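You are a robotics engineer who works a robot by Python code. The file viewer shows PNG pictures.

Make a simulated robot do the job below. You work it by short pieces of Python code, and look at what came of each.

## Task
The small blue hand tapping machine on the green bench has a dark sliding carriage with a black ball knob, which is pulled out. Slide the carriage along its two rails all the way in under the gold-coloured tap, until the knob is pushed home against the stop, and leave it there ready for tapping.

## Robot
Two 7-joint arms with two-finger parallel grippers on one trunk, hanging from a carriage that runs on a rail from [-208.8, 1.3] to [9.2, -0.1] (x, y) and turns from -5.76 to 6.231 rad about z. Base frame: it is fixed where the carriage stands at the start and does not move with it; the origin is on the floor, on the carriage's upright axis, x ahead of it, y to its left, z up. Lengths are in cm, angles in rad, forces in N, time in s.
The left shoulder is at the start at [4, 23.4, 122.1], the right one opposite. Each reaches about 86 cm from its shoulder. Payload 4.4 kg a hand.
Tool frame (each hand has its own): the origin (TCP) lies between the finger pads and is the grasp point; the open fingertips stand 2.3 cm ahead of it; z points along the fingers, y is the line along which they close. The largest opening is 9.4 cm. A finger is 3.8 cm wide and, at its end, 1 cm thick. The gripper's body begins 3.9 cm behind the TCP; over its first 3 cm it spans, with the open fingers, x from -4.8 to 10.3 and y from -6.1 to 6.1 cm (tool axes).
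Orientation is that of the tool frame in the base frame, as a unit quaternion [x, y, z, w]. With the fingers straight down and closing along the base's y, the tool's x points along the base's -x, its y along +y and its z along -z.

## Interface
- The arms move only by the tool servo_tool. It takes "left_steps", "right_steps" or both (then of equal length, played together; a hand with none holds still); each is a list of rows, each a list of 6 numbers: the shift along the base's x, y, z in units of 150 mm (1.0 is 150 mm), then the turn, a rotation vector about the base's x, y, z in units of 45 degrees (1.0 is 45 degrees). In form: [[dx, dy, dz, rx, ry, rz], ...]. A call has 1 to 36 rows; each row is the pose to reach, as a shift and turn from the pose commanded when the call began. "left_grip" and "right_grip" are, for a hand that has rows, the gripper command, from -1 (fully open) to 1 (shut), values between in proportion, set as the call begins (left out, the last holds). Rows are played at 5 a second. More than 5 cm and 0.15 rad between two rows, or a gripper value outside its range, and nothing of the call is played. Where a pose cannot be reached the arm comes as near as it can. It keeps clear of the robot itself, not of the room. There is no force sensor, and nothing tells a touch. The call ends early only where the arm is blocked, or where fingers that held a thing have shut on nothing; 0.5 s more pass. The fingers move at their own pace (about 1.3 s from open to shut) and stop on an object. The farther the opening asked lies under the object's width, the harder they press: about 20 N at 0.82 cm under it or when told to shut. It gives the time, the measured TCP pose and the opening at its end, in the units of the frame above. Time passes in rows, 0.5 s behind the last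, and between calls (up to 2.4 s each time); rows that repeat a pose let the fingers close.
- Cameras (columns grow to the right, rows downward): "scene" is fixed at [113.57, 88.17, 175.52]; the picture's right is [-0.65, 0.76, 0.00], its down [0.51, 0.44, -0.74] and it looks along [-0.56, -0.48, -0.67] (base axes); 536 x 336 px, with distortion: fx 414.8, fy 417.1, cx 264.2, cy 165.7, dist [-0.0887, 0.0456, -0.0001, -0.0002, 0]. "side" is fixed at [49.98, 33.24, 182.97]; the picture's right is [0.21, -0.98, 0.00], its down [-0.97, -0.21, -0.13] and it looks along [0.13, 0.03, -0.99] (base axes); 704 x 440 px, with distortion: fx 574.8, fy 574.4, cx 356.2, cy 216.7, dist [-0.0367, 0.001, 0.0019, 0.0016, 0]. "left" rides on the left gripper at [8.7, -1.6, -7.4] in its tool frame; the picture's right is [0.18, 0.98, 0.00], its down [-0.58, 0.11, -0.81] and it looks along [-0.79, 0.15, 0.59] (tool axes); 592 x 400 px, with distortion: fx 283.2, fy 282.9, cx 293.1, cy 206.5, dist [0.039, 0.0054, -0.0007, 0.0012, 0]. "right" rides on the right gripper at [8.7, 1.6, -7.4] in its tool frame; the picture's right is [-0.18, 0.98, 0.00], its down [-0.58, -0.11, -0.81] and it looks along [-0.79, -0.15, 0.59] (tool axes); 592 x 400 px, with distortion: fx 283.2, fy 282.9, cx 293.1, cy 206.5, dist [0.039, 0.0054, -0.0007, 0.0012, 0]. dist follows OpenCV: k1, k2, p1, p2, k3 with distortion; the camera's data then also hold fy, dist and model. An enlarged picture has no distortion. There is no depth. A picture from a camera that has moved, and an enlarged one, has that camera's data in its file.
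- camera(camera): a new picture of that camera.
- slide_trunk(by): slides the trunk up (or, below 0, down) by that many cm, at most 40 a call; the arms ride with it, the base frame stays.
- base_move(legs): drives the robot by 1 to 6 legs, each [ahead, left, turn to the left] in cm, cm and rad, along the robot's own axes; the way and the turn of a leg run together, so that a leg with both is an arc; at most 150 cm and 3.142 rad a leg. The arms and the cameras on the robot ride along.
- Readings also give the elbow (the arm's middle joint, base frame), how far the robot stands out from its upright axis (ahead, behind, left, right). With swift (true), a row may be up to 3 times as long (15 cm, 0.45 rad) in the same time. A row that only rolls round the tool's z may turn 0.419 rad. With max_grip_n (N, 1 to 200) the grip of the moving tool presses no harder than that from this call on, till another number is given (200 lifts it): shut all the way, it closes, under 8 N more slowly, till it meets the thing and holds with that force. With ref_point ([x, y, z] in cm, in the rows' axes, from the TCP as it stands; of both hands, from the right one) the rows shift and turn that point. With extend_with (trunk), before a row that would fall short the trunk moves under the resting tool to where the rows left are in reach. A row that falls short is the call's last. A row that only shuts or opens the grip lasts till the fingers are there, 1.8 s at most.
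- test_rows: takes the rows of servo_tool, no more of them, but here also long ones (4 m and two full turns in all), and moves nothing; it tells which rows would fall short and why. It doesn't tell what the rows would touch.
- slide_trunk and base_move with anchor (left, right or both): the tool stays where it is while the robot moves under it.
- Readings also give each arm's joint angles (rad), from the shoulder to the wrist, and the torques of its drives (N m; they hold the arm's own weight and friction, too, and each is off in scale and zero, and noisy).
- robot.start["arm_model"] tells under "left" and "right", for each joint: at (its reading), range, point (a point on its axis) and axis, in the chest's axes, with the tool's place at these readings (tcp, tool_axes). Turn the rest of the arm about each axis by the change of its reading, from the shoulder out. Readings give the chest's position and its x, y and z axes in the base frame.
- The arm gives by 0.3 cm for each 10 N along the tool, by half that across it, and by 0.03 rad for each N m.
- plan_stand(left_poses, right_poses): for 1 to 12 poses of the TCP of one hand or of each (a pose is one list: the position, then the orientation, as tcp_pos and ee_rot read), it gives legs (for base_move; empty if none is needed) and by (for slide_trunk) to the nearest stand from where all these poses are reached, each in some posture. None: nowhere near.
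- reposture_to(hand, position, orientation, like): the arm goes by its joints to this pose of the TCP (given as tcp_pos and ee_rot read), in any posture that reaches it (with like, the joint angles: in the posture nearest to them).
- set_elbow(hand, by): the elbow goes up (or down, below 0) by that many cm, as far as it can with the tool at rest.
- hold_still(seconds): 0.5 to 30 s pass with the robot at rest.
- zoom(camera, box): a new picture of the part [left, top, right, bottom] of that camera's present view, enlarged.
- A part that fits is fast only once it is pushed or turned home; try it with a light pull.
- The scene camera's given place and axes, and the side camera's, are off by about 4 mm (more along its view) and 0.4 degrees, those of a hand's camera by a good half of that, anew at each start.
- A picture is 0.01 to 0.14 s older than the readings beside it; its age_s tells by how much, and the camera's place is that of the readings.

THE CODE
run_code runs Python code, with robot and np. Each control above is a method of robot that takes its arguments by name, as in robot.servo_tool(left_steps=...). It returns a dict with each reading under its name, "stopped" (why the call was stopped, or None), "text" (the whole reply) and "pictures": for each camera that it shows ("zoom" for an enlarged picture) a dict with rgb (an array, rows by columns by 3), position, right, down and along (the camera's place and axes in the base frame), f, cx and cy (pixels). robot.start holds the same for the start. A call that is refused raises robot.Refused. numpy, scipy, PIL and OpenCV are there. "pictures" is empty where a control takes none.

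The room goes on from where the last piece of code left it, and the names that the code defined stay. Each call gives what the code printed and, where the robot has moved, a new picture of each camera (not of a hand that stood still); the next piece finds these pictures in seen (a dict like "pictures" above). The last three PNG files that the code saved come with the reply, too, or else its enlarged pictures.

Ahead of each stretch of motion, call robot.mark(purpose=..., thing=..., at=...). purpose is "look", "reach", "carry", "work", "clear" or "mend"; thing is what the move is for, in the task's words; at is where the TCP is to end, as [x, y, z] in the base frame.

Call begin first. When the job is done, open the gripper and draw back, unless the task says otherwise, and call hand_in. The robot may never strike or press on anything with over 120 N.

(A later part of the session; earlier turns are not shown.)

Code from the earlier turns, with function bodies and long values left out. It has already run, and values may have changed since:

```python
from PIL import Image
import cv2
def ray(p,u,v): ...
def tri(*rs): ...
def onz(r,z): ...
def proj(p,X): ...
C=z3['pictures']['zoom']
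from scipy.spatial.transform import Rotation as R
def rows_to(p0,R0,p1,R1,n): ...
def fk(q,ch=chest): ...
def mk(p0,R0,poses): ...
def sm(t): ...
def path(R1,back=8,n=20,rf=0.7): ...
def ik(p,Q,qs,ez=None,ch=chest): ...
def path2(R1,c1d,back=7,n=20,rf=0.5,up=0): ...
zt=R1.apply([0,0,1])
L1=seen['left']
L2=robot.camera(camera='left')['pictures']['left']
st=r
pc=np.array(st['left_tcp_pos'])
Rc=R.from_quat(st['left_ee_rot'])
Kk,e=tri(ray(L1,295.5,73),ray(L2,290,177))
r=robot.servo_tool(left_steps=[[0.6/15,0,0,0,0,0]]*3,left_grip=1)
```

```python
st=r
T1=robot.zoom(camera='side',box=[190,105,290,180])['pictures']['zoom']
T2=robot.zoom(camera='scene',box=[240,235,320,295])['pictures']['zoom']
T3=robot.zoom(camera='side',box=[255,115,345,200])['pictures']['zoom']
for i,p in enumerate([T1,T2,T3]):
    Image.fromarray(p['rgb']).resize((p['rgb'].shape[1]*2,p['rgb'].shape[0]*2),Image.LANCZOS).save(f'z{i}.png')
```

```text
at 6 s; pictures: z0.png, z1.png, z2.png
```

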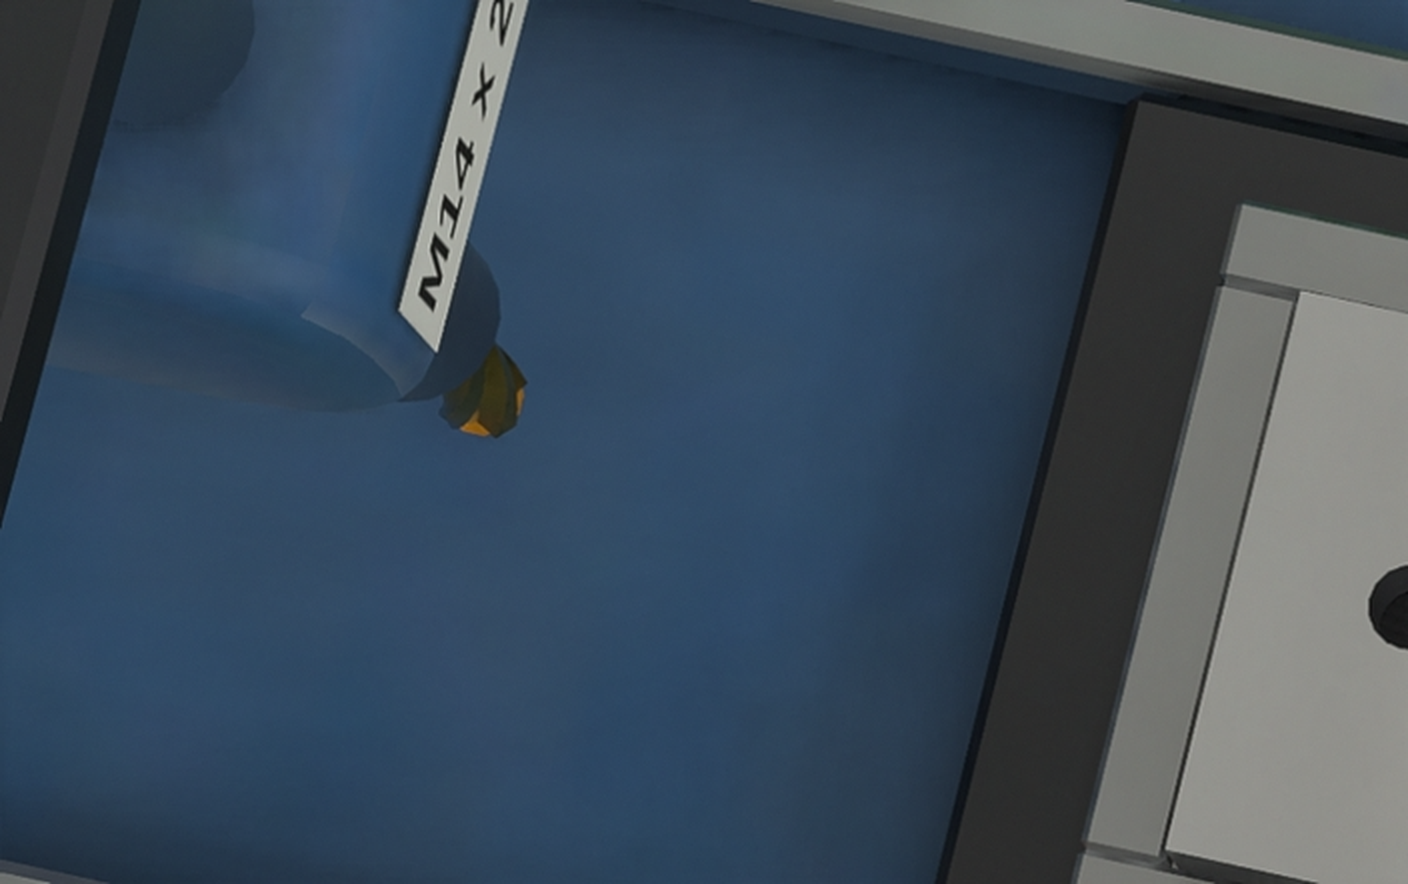

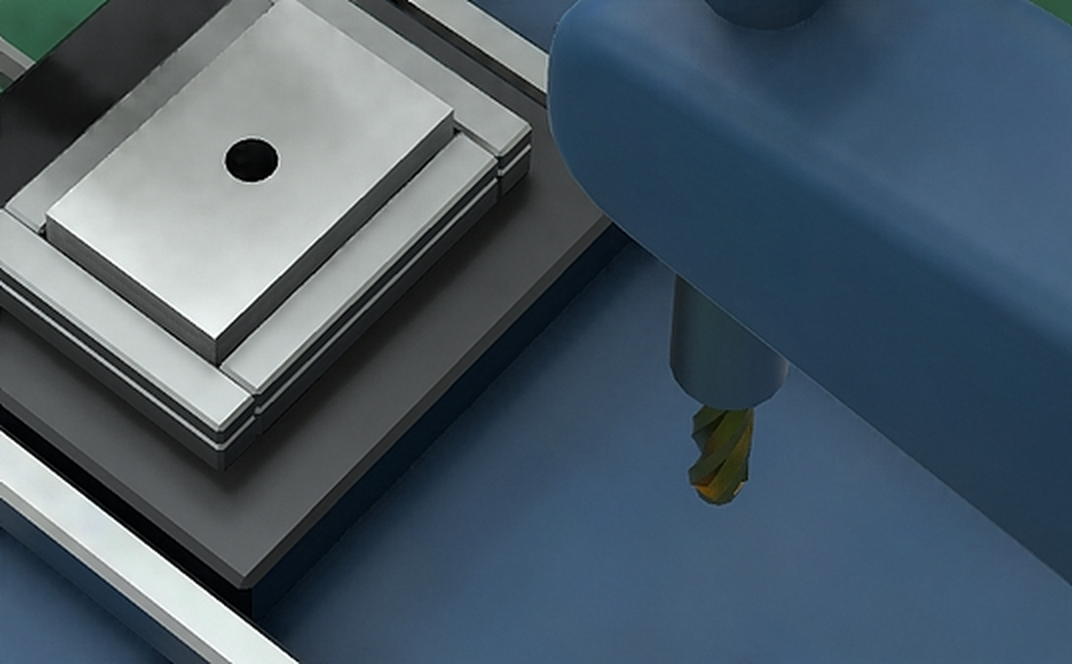

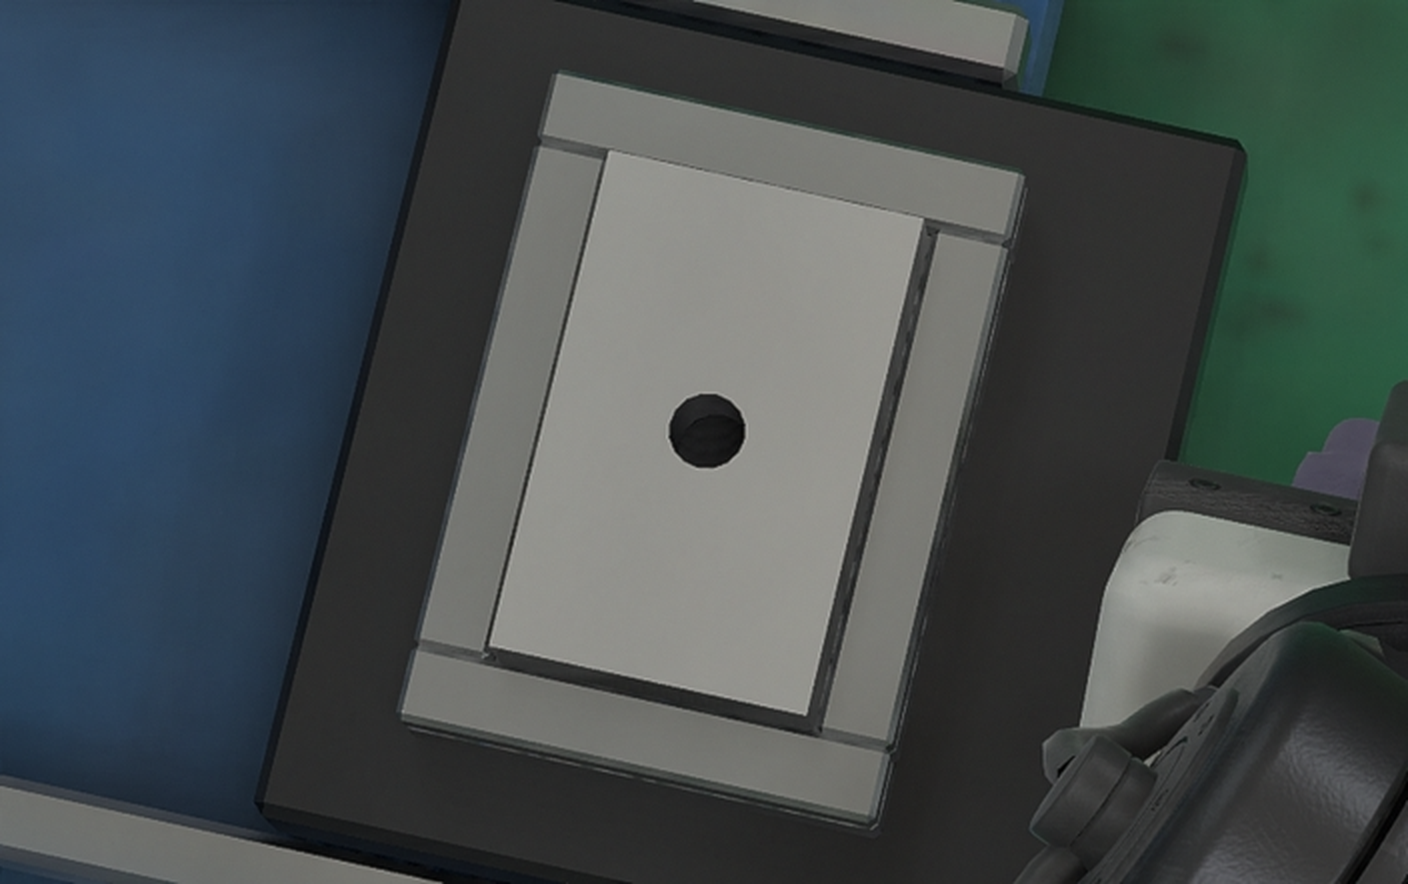

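```python
print('tip',tri(ray(T1,492/2,408/2),ray(T2,718/2,488/2)))
print('chamfer',tri(ray(T1,484/2,394/2),ray(T2,719/2,479/2)))
print('hole',tri(ray(T3,707/2,431/2),ray(T2,251/2,160/2)))
print('plate corner',tri(ray(T3,609/2,150/2),ray(T2,216/2,338/2)),tri(ray(T3,490/2,647/2),ray(T2,453/2,111/2)),tri(ray(T3,923/2,218/2),ray(T2,47/2,219/2)))
print('chuck',tri(ray(T1,420/2,305/2),ray(T2,729/2,360/2)))
```

```text
tip (array([69.09, 59.65, 93.5 ]), [0.2, 0.2])
chamfer (array([69.15, 59.69, 93.94]), [0.21, 0.21])
hole (array([69.06, 46.72, 93.33]), [0.2, 0.2])
plate corner (array([73.06, 49.22, 93.38]), [0.23, 0.23]) (array([65.07, 49.23, 93.22]), [0.19, 0.19]) (array([73.08, 44.25, 93.17]), [0.25, 0.25])
chuck (array([69.18, 59.6 , 98.14]), [0.28, 0.28])
at 6 s; pictures: none, as the robot has not moved
```

```python
robot.mark(purpose='work',thing='sliding carriage, by its black ball knob',at=[68.2,47.8,94.0])
ds=[0.3,1.0,2.1,3.4,4.7,6.0,7.2,8.3,9.2,9.9,10.5,11.1,11.6,12.05,12.4,12.7,12.95,13.15]
r=robot.servo_tool(left_steps=[[0.002*d/15,d/15,0,0,0,0] for d in ds])
print(r['stopped']);print(r['text'])
U1=robot.zoom(camera='side',box=[190,105,290,180])['pictures']['zoom']
U2=robot.zoom(camera='scene',box=[240,235,320,295])['pictures']['zoom']
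for i,p in enumerate([U1,U2]):
    Image.fromarray(p['rgb']).resize((p['rgb'].shape[1]*2,p['rgb'].shape[0]*2),Image.LANCZOS).save(f'u{i}.png')
```

```text
None
time_s: 9.5
left_tcp_pos: [68.23, 47.61, 94.11]
left_ee_rot: [0.002, 0.966, -0.004, 0.26]
left_grip_width: 2.99
left_joint angles: [0.934, 0.806, -0.778, 1.115, 1.002, -1.11, 0.127]
left_joint torques: [19.73, 10.8, 6.87, 0.72, -0.69, 0.51, 0.14]
left_elbow: [27.57, 49.15, 107.87]
right_tcp_pos: [51.3, 6.42, 116.55]
right_ee_rot: [0.0, 1.0, 0.0, 0.0]
right_grip_width: 9.43
right_joint angles: [1.463, 0.028, -1.105, 1.431, 1.384, -2.009, 1.335]
right_joint torques: [20.9, -0.27, 8.74, 3.34, 0.43, -0.08, -0.1]
right_elbow: [41.26, -21.78, 119.52]
left joints allow a turn about the tool's z of: [3.142, -4.189]
trunk travel left (down, up): [-35.8, 41.2]
robot x, y, heading: [0.52, 0.25, 0.001]
stands out: [71.0, 9.4, 57.0, 30.4]
chest position: [-0.11, -0.01, 122.21]
chest axes: [[1.0, -0.0002, 0.0], [0.0002, 1.0, -0.0005], [0.0, 0.0005, 1.0]]
at 10 s; pictures: scene, left, side, u0.png, u1.png
```

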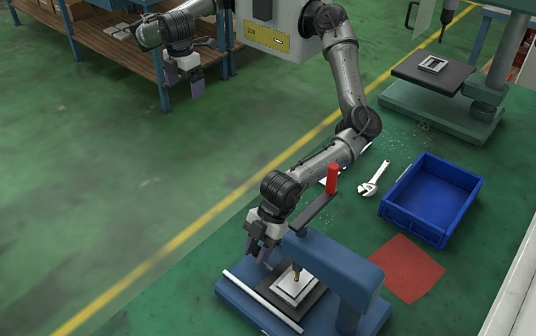

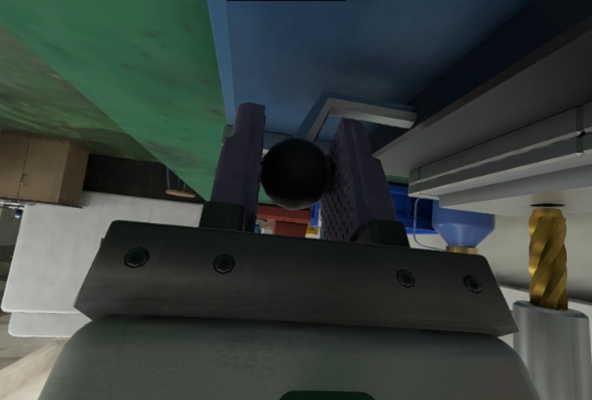

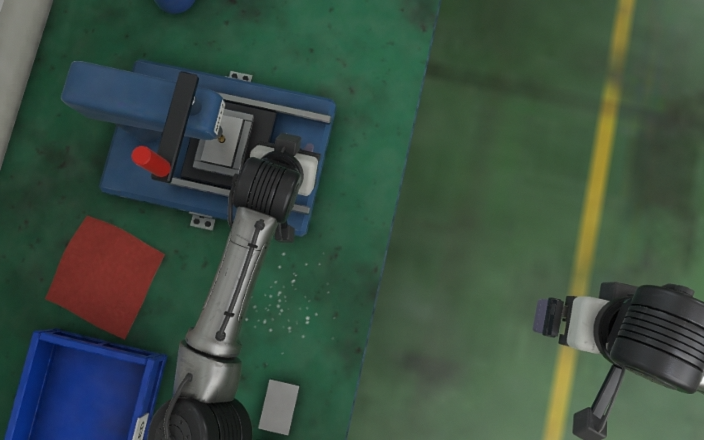

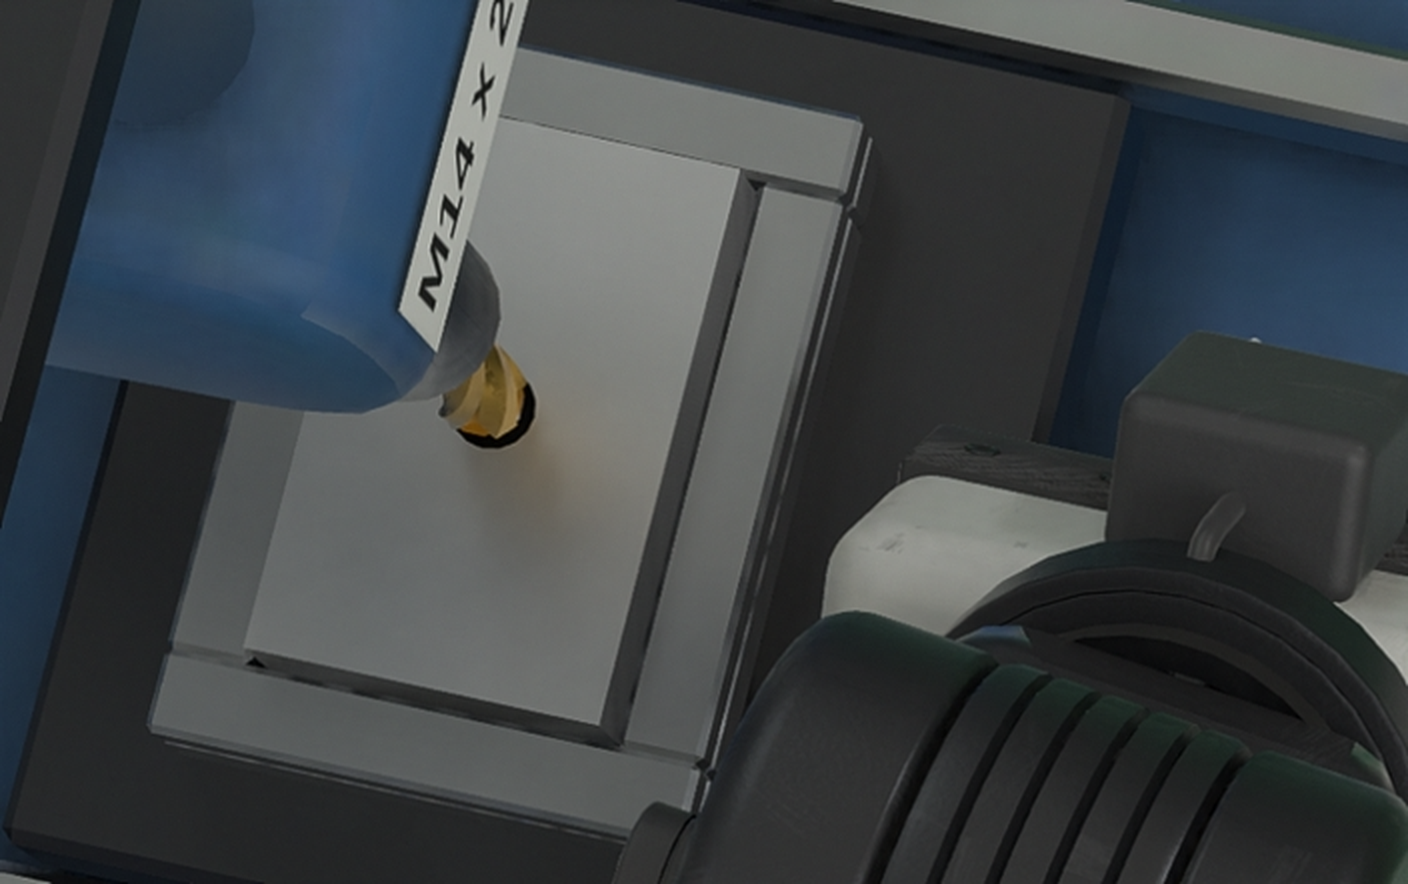

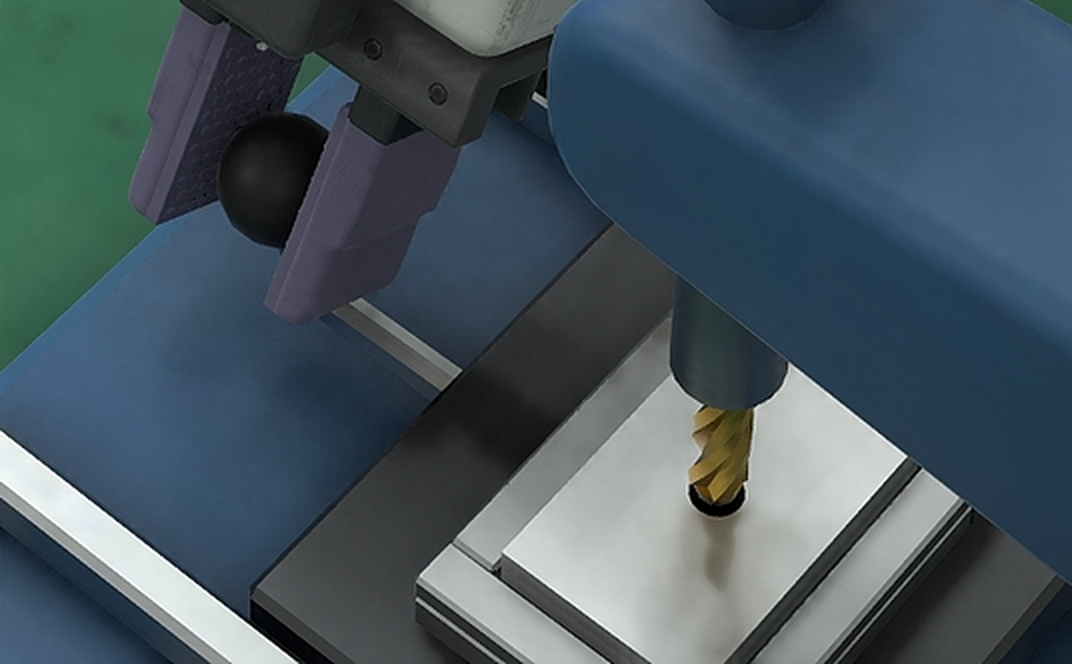

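```python
ra=r
robot.mark(purpose='work',thing='knob pushed home against the stop',at=[68.2,47.7,94.0])
r=robot.servo_tool(left_steps=[[0,0.18/15,0,0,0,0],[0,0.33/15,0,0,0,0]])
print(r['stopped']);print(r['text'])
V1=robot.zoom(camera='side',box=[190,105,290,180])['pictures']['zoom']
V2=robot.zoom(camera='scene',box=[240,235,320,295])['pictures']['zoom']
def shift(a,b,box):
    l,t,rr,bb=box
    g=lambda p:cv2.cvtColor(p['rgb'],cv2.COLOR_RGB2GRAY)[t:bb,l:rr].astype(np.float32)
    return cv2.phaseCorrelate(g(a),g(b),cv2.createHanningWindow((rr-l,bb-t),cv2.CV_32F))
print('carriage shift px (33 px/cm)',shift(U1,V1,(40,260,340,420)))
def force(rd,ref):
    q=np.array(rd['left_joint angles']);J=np.array([(fk(q+1e-4*np.eye(7)[i])[0]-fk(q)[0])/1e-4/100 for i in range(7)])
    return np.linalg.lstsq(J,np.array(rd['left_joint torques'])-np.array(ref['left_joint torques']),rcond=None)[0]
print('added force',force(r,ra))
Image.fromarray(V2['rgb']).resize((1072,664),Image.LANCZOS).save('v.png')
```

```text
None
time_s: 10.1
left_tcp_pos: [68.23, 47.61, 94.11]
left_ee_rot: [0.002, 0.966, -0.004, 0.26]
left_grip_width: 2.99
left_joint angles: [0.934, 0.808, -0.777, 1.115, 1.002, -1.11, 0.126]
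left_joint torques: [19.24, 12.12, 7.39, -0.69, -1.13, 0.44, 0.04]
left_elbow: [27.57, 49.15, 107.87]
right_tcp_pos: [51.36, 6.39, 116.67]
right_ee_rot: [0.0, 1.0, -0.001, 0.0]
right_grip_width: 9.43
right_joint angles: [1.464, 0.028, -1.105, 1.431, 1.384, -2.009, 1.335]
right_joint torques: [20.26, 0.39, 9.19, 4.05, 0.25, -0.03, -0.12]
right_elbow: [41.26, -21.78, 119.52]
left joints allow a turn about the tool's z of: [3.142, -4.189]
trunk travel left (down, up): [-35.8, 41.2]
robot x, y, heading: [0.52, 0.25, 0.001]
stands out: [71.0, 9.4, 56.9, 30.5]
chest position: [0.06, -0.14, 122.18]
chest axes: [[1.0, -0.0003, 0.0001], [0.0003, 1.0, -0.001], [-0.0001, 0.001, 1.0]]
carriage shift px (33 px/cm) ((0.002024436969350063, -0.007506917463288687), 0.9947956420580546)
added force [ 2.25  3.1  -1.53]
at 10 s; pictures: scene, side, v.png
```

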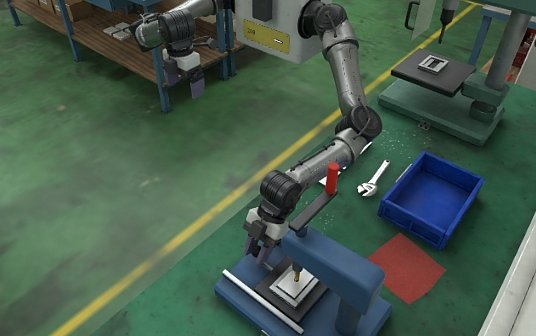

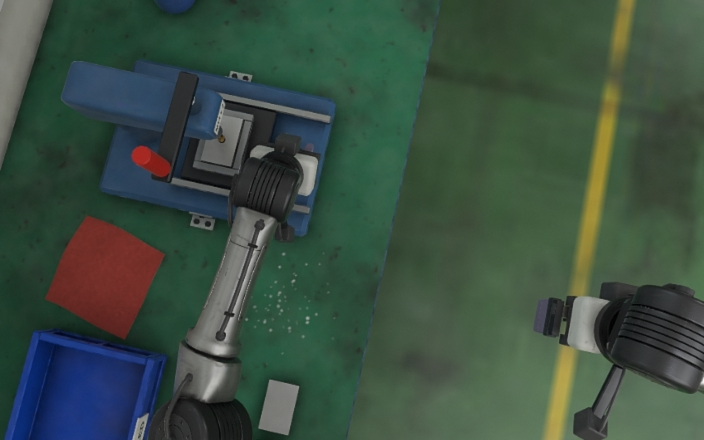

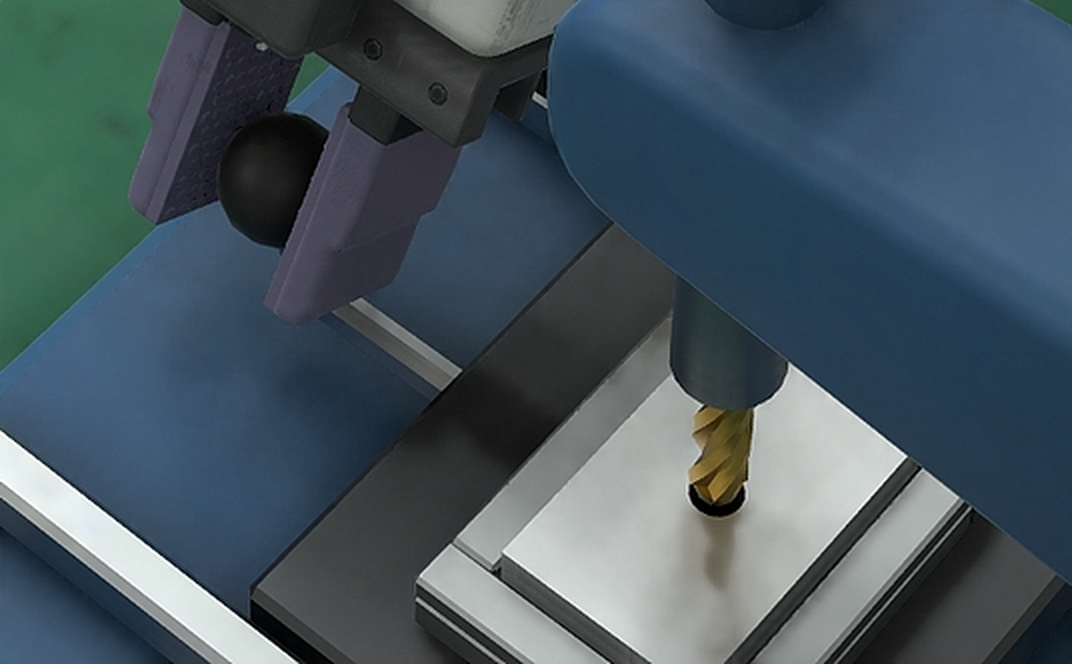

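```python
pc=np.array(r['left_tcp_pos'])
end=np.array([-9.0,-7.0,13.0]);c1=-6*zt+[0,-0.4,0];c2=-11*zt+[0,-0.4,0]
rows=[]
for t in np.linspace(0,1,11)[1:]:
    s=sm(t);d=3*(1-s)**2*s*c1+3*(1-s)*s*s*c2+s**3*end
    rows.append([float(x) for x in d/15]+[0,0,0])
tt=robot.test_rows(left_steps=rows);print(tt['text'])
assert 'every row' in tt['text']
robot.mark(purpose='clear',thing='black ball knob of the carriage',at=[float(x) for x in pc+end])
r=robot.servo_tool(left_steps=[[0,0,0,0,0,0]],left_grip=-0.25)
print(r['left_grip_width'],r['left_tcp_pos'])
assert r['left_grip_width']>4.8
r=robot.servo_tool(left_steps=rows)
print(r['stopped']);print(r['text'])
W1=robot.zoom(camera='side',box=[190,105,290,180])['pictures']['zoom']
W2=robot.zoom(camera='scene',box=[225,215,345,325])['pictures']['zoom']
W3=robot.zoom(camera='side',box=[40,30,420,260])['pictures']['zoom']
print('carriage shift px (33 px/cm)',shift(V1,W1,(40,260,300,420)))
print('machine shift',shift(C,W3,(100,60,300,330)))
for i,p in enumerate([W1,W2,W3]): Image.fromarray(p['rgb']).save(f'w{i}.png')
```

```text
every row is in reach
5.84 [68.14, 48.11, 93.92]
None
time_s: 13.5
left_tcp_pos: [59.37, 41.01, 107.03]
left_ee_rot: [-0.002, 0.966, 0.001, 0.257]
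left_grip_width: 5.84
left_joint angles: [0.937, 1.007, -0.709, 1.724, 1.025, -1.454, 0.501]
left_joint torques: [18.13, 7.07, 8.31, 1.45, 0.06, 0.54, 0.06]
left_elbow: [22.83, 54.15, 110.97]
right_tcp_pos: [51.21, 6.59, 116.58]
right_ee_rot: [0.0, 1.0, 0.0, 0.0]
right_grip_width: 9.43
right_joint angles: [1.464, 0.028, -1.105, 1.431, 1.384, -2.009, 1.335]
right_joint torques: [20.46, -0.4, 9.44, 3.51, 0.39, -0.01, -0.04]
right_elbow: [41.54, -21.53, 119.37]
left joints allow a turn about the tool's z of: [3.491, -4.189]
trunk travel left (down, up): [-35.8, 41.2]
robot x, y, heading: [0.52, 0.25, 0.001]
stands out: [62.1, 9.4, 62.2, 30.4]
chest position: [0.0, -0.07, 122.2]
chest axes: [[1.0, 0.0, 0.0], [0.0, 1.0, -0.0001], [0.0, 0.0001, 1.0]]
carriage shift px (33 px/cm) ((0.14185913151223417, 0.14299222712733695), 0.9686840721412942)
machine shift ((-0.03506172815743014, 0.0845304398051212), 0.9308657413765237)
at 14 s; pictures: scene, left, side, w0.png, w1.png, w2.png
```

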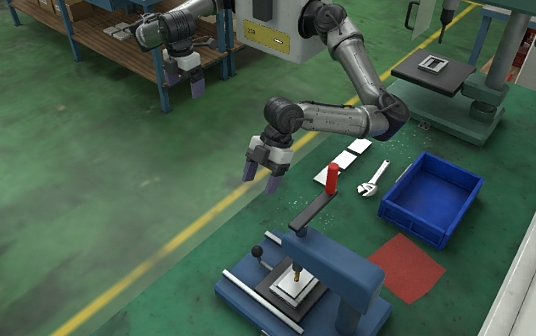

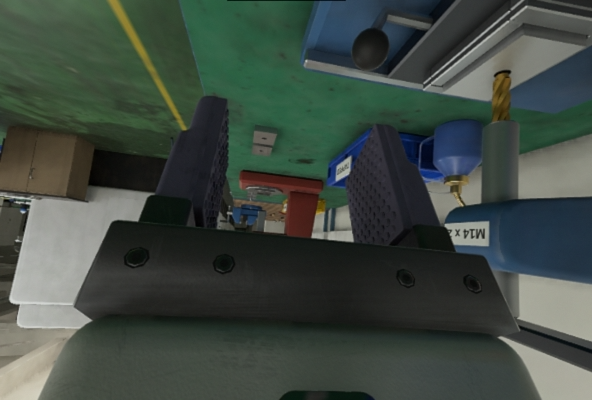

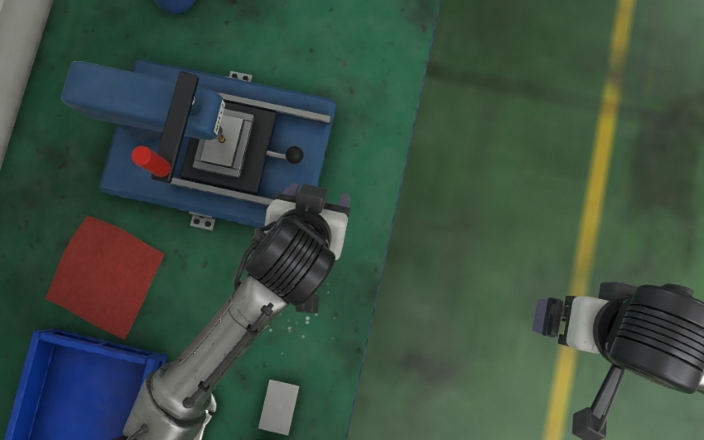

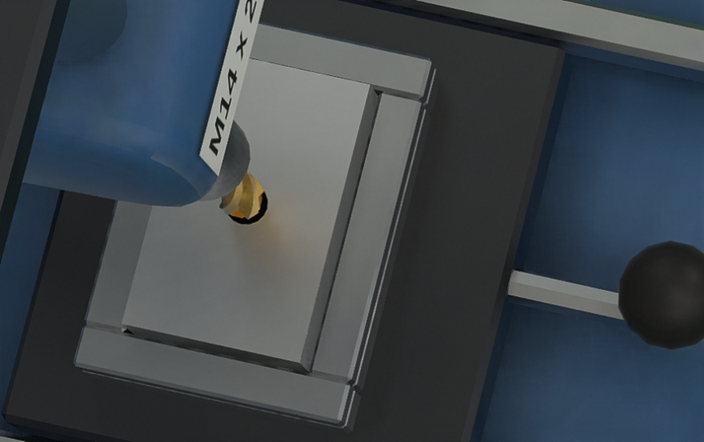

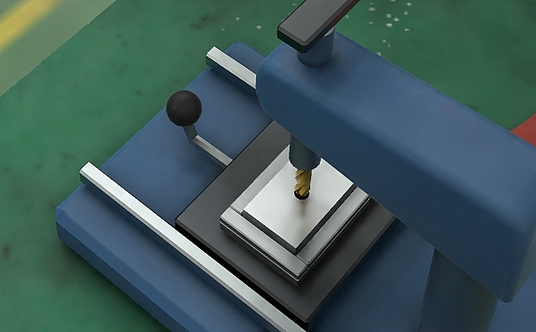

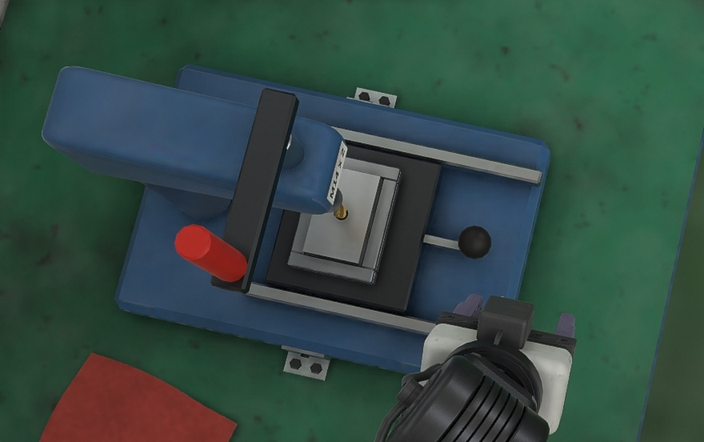

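Request:
hand_in()

```text
Handed in.
```

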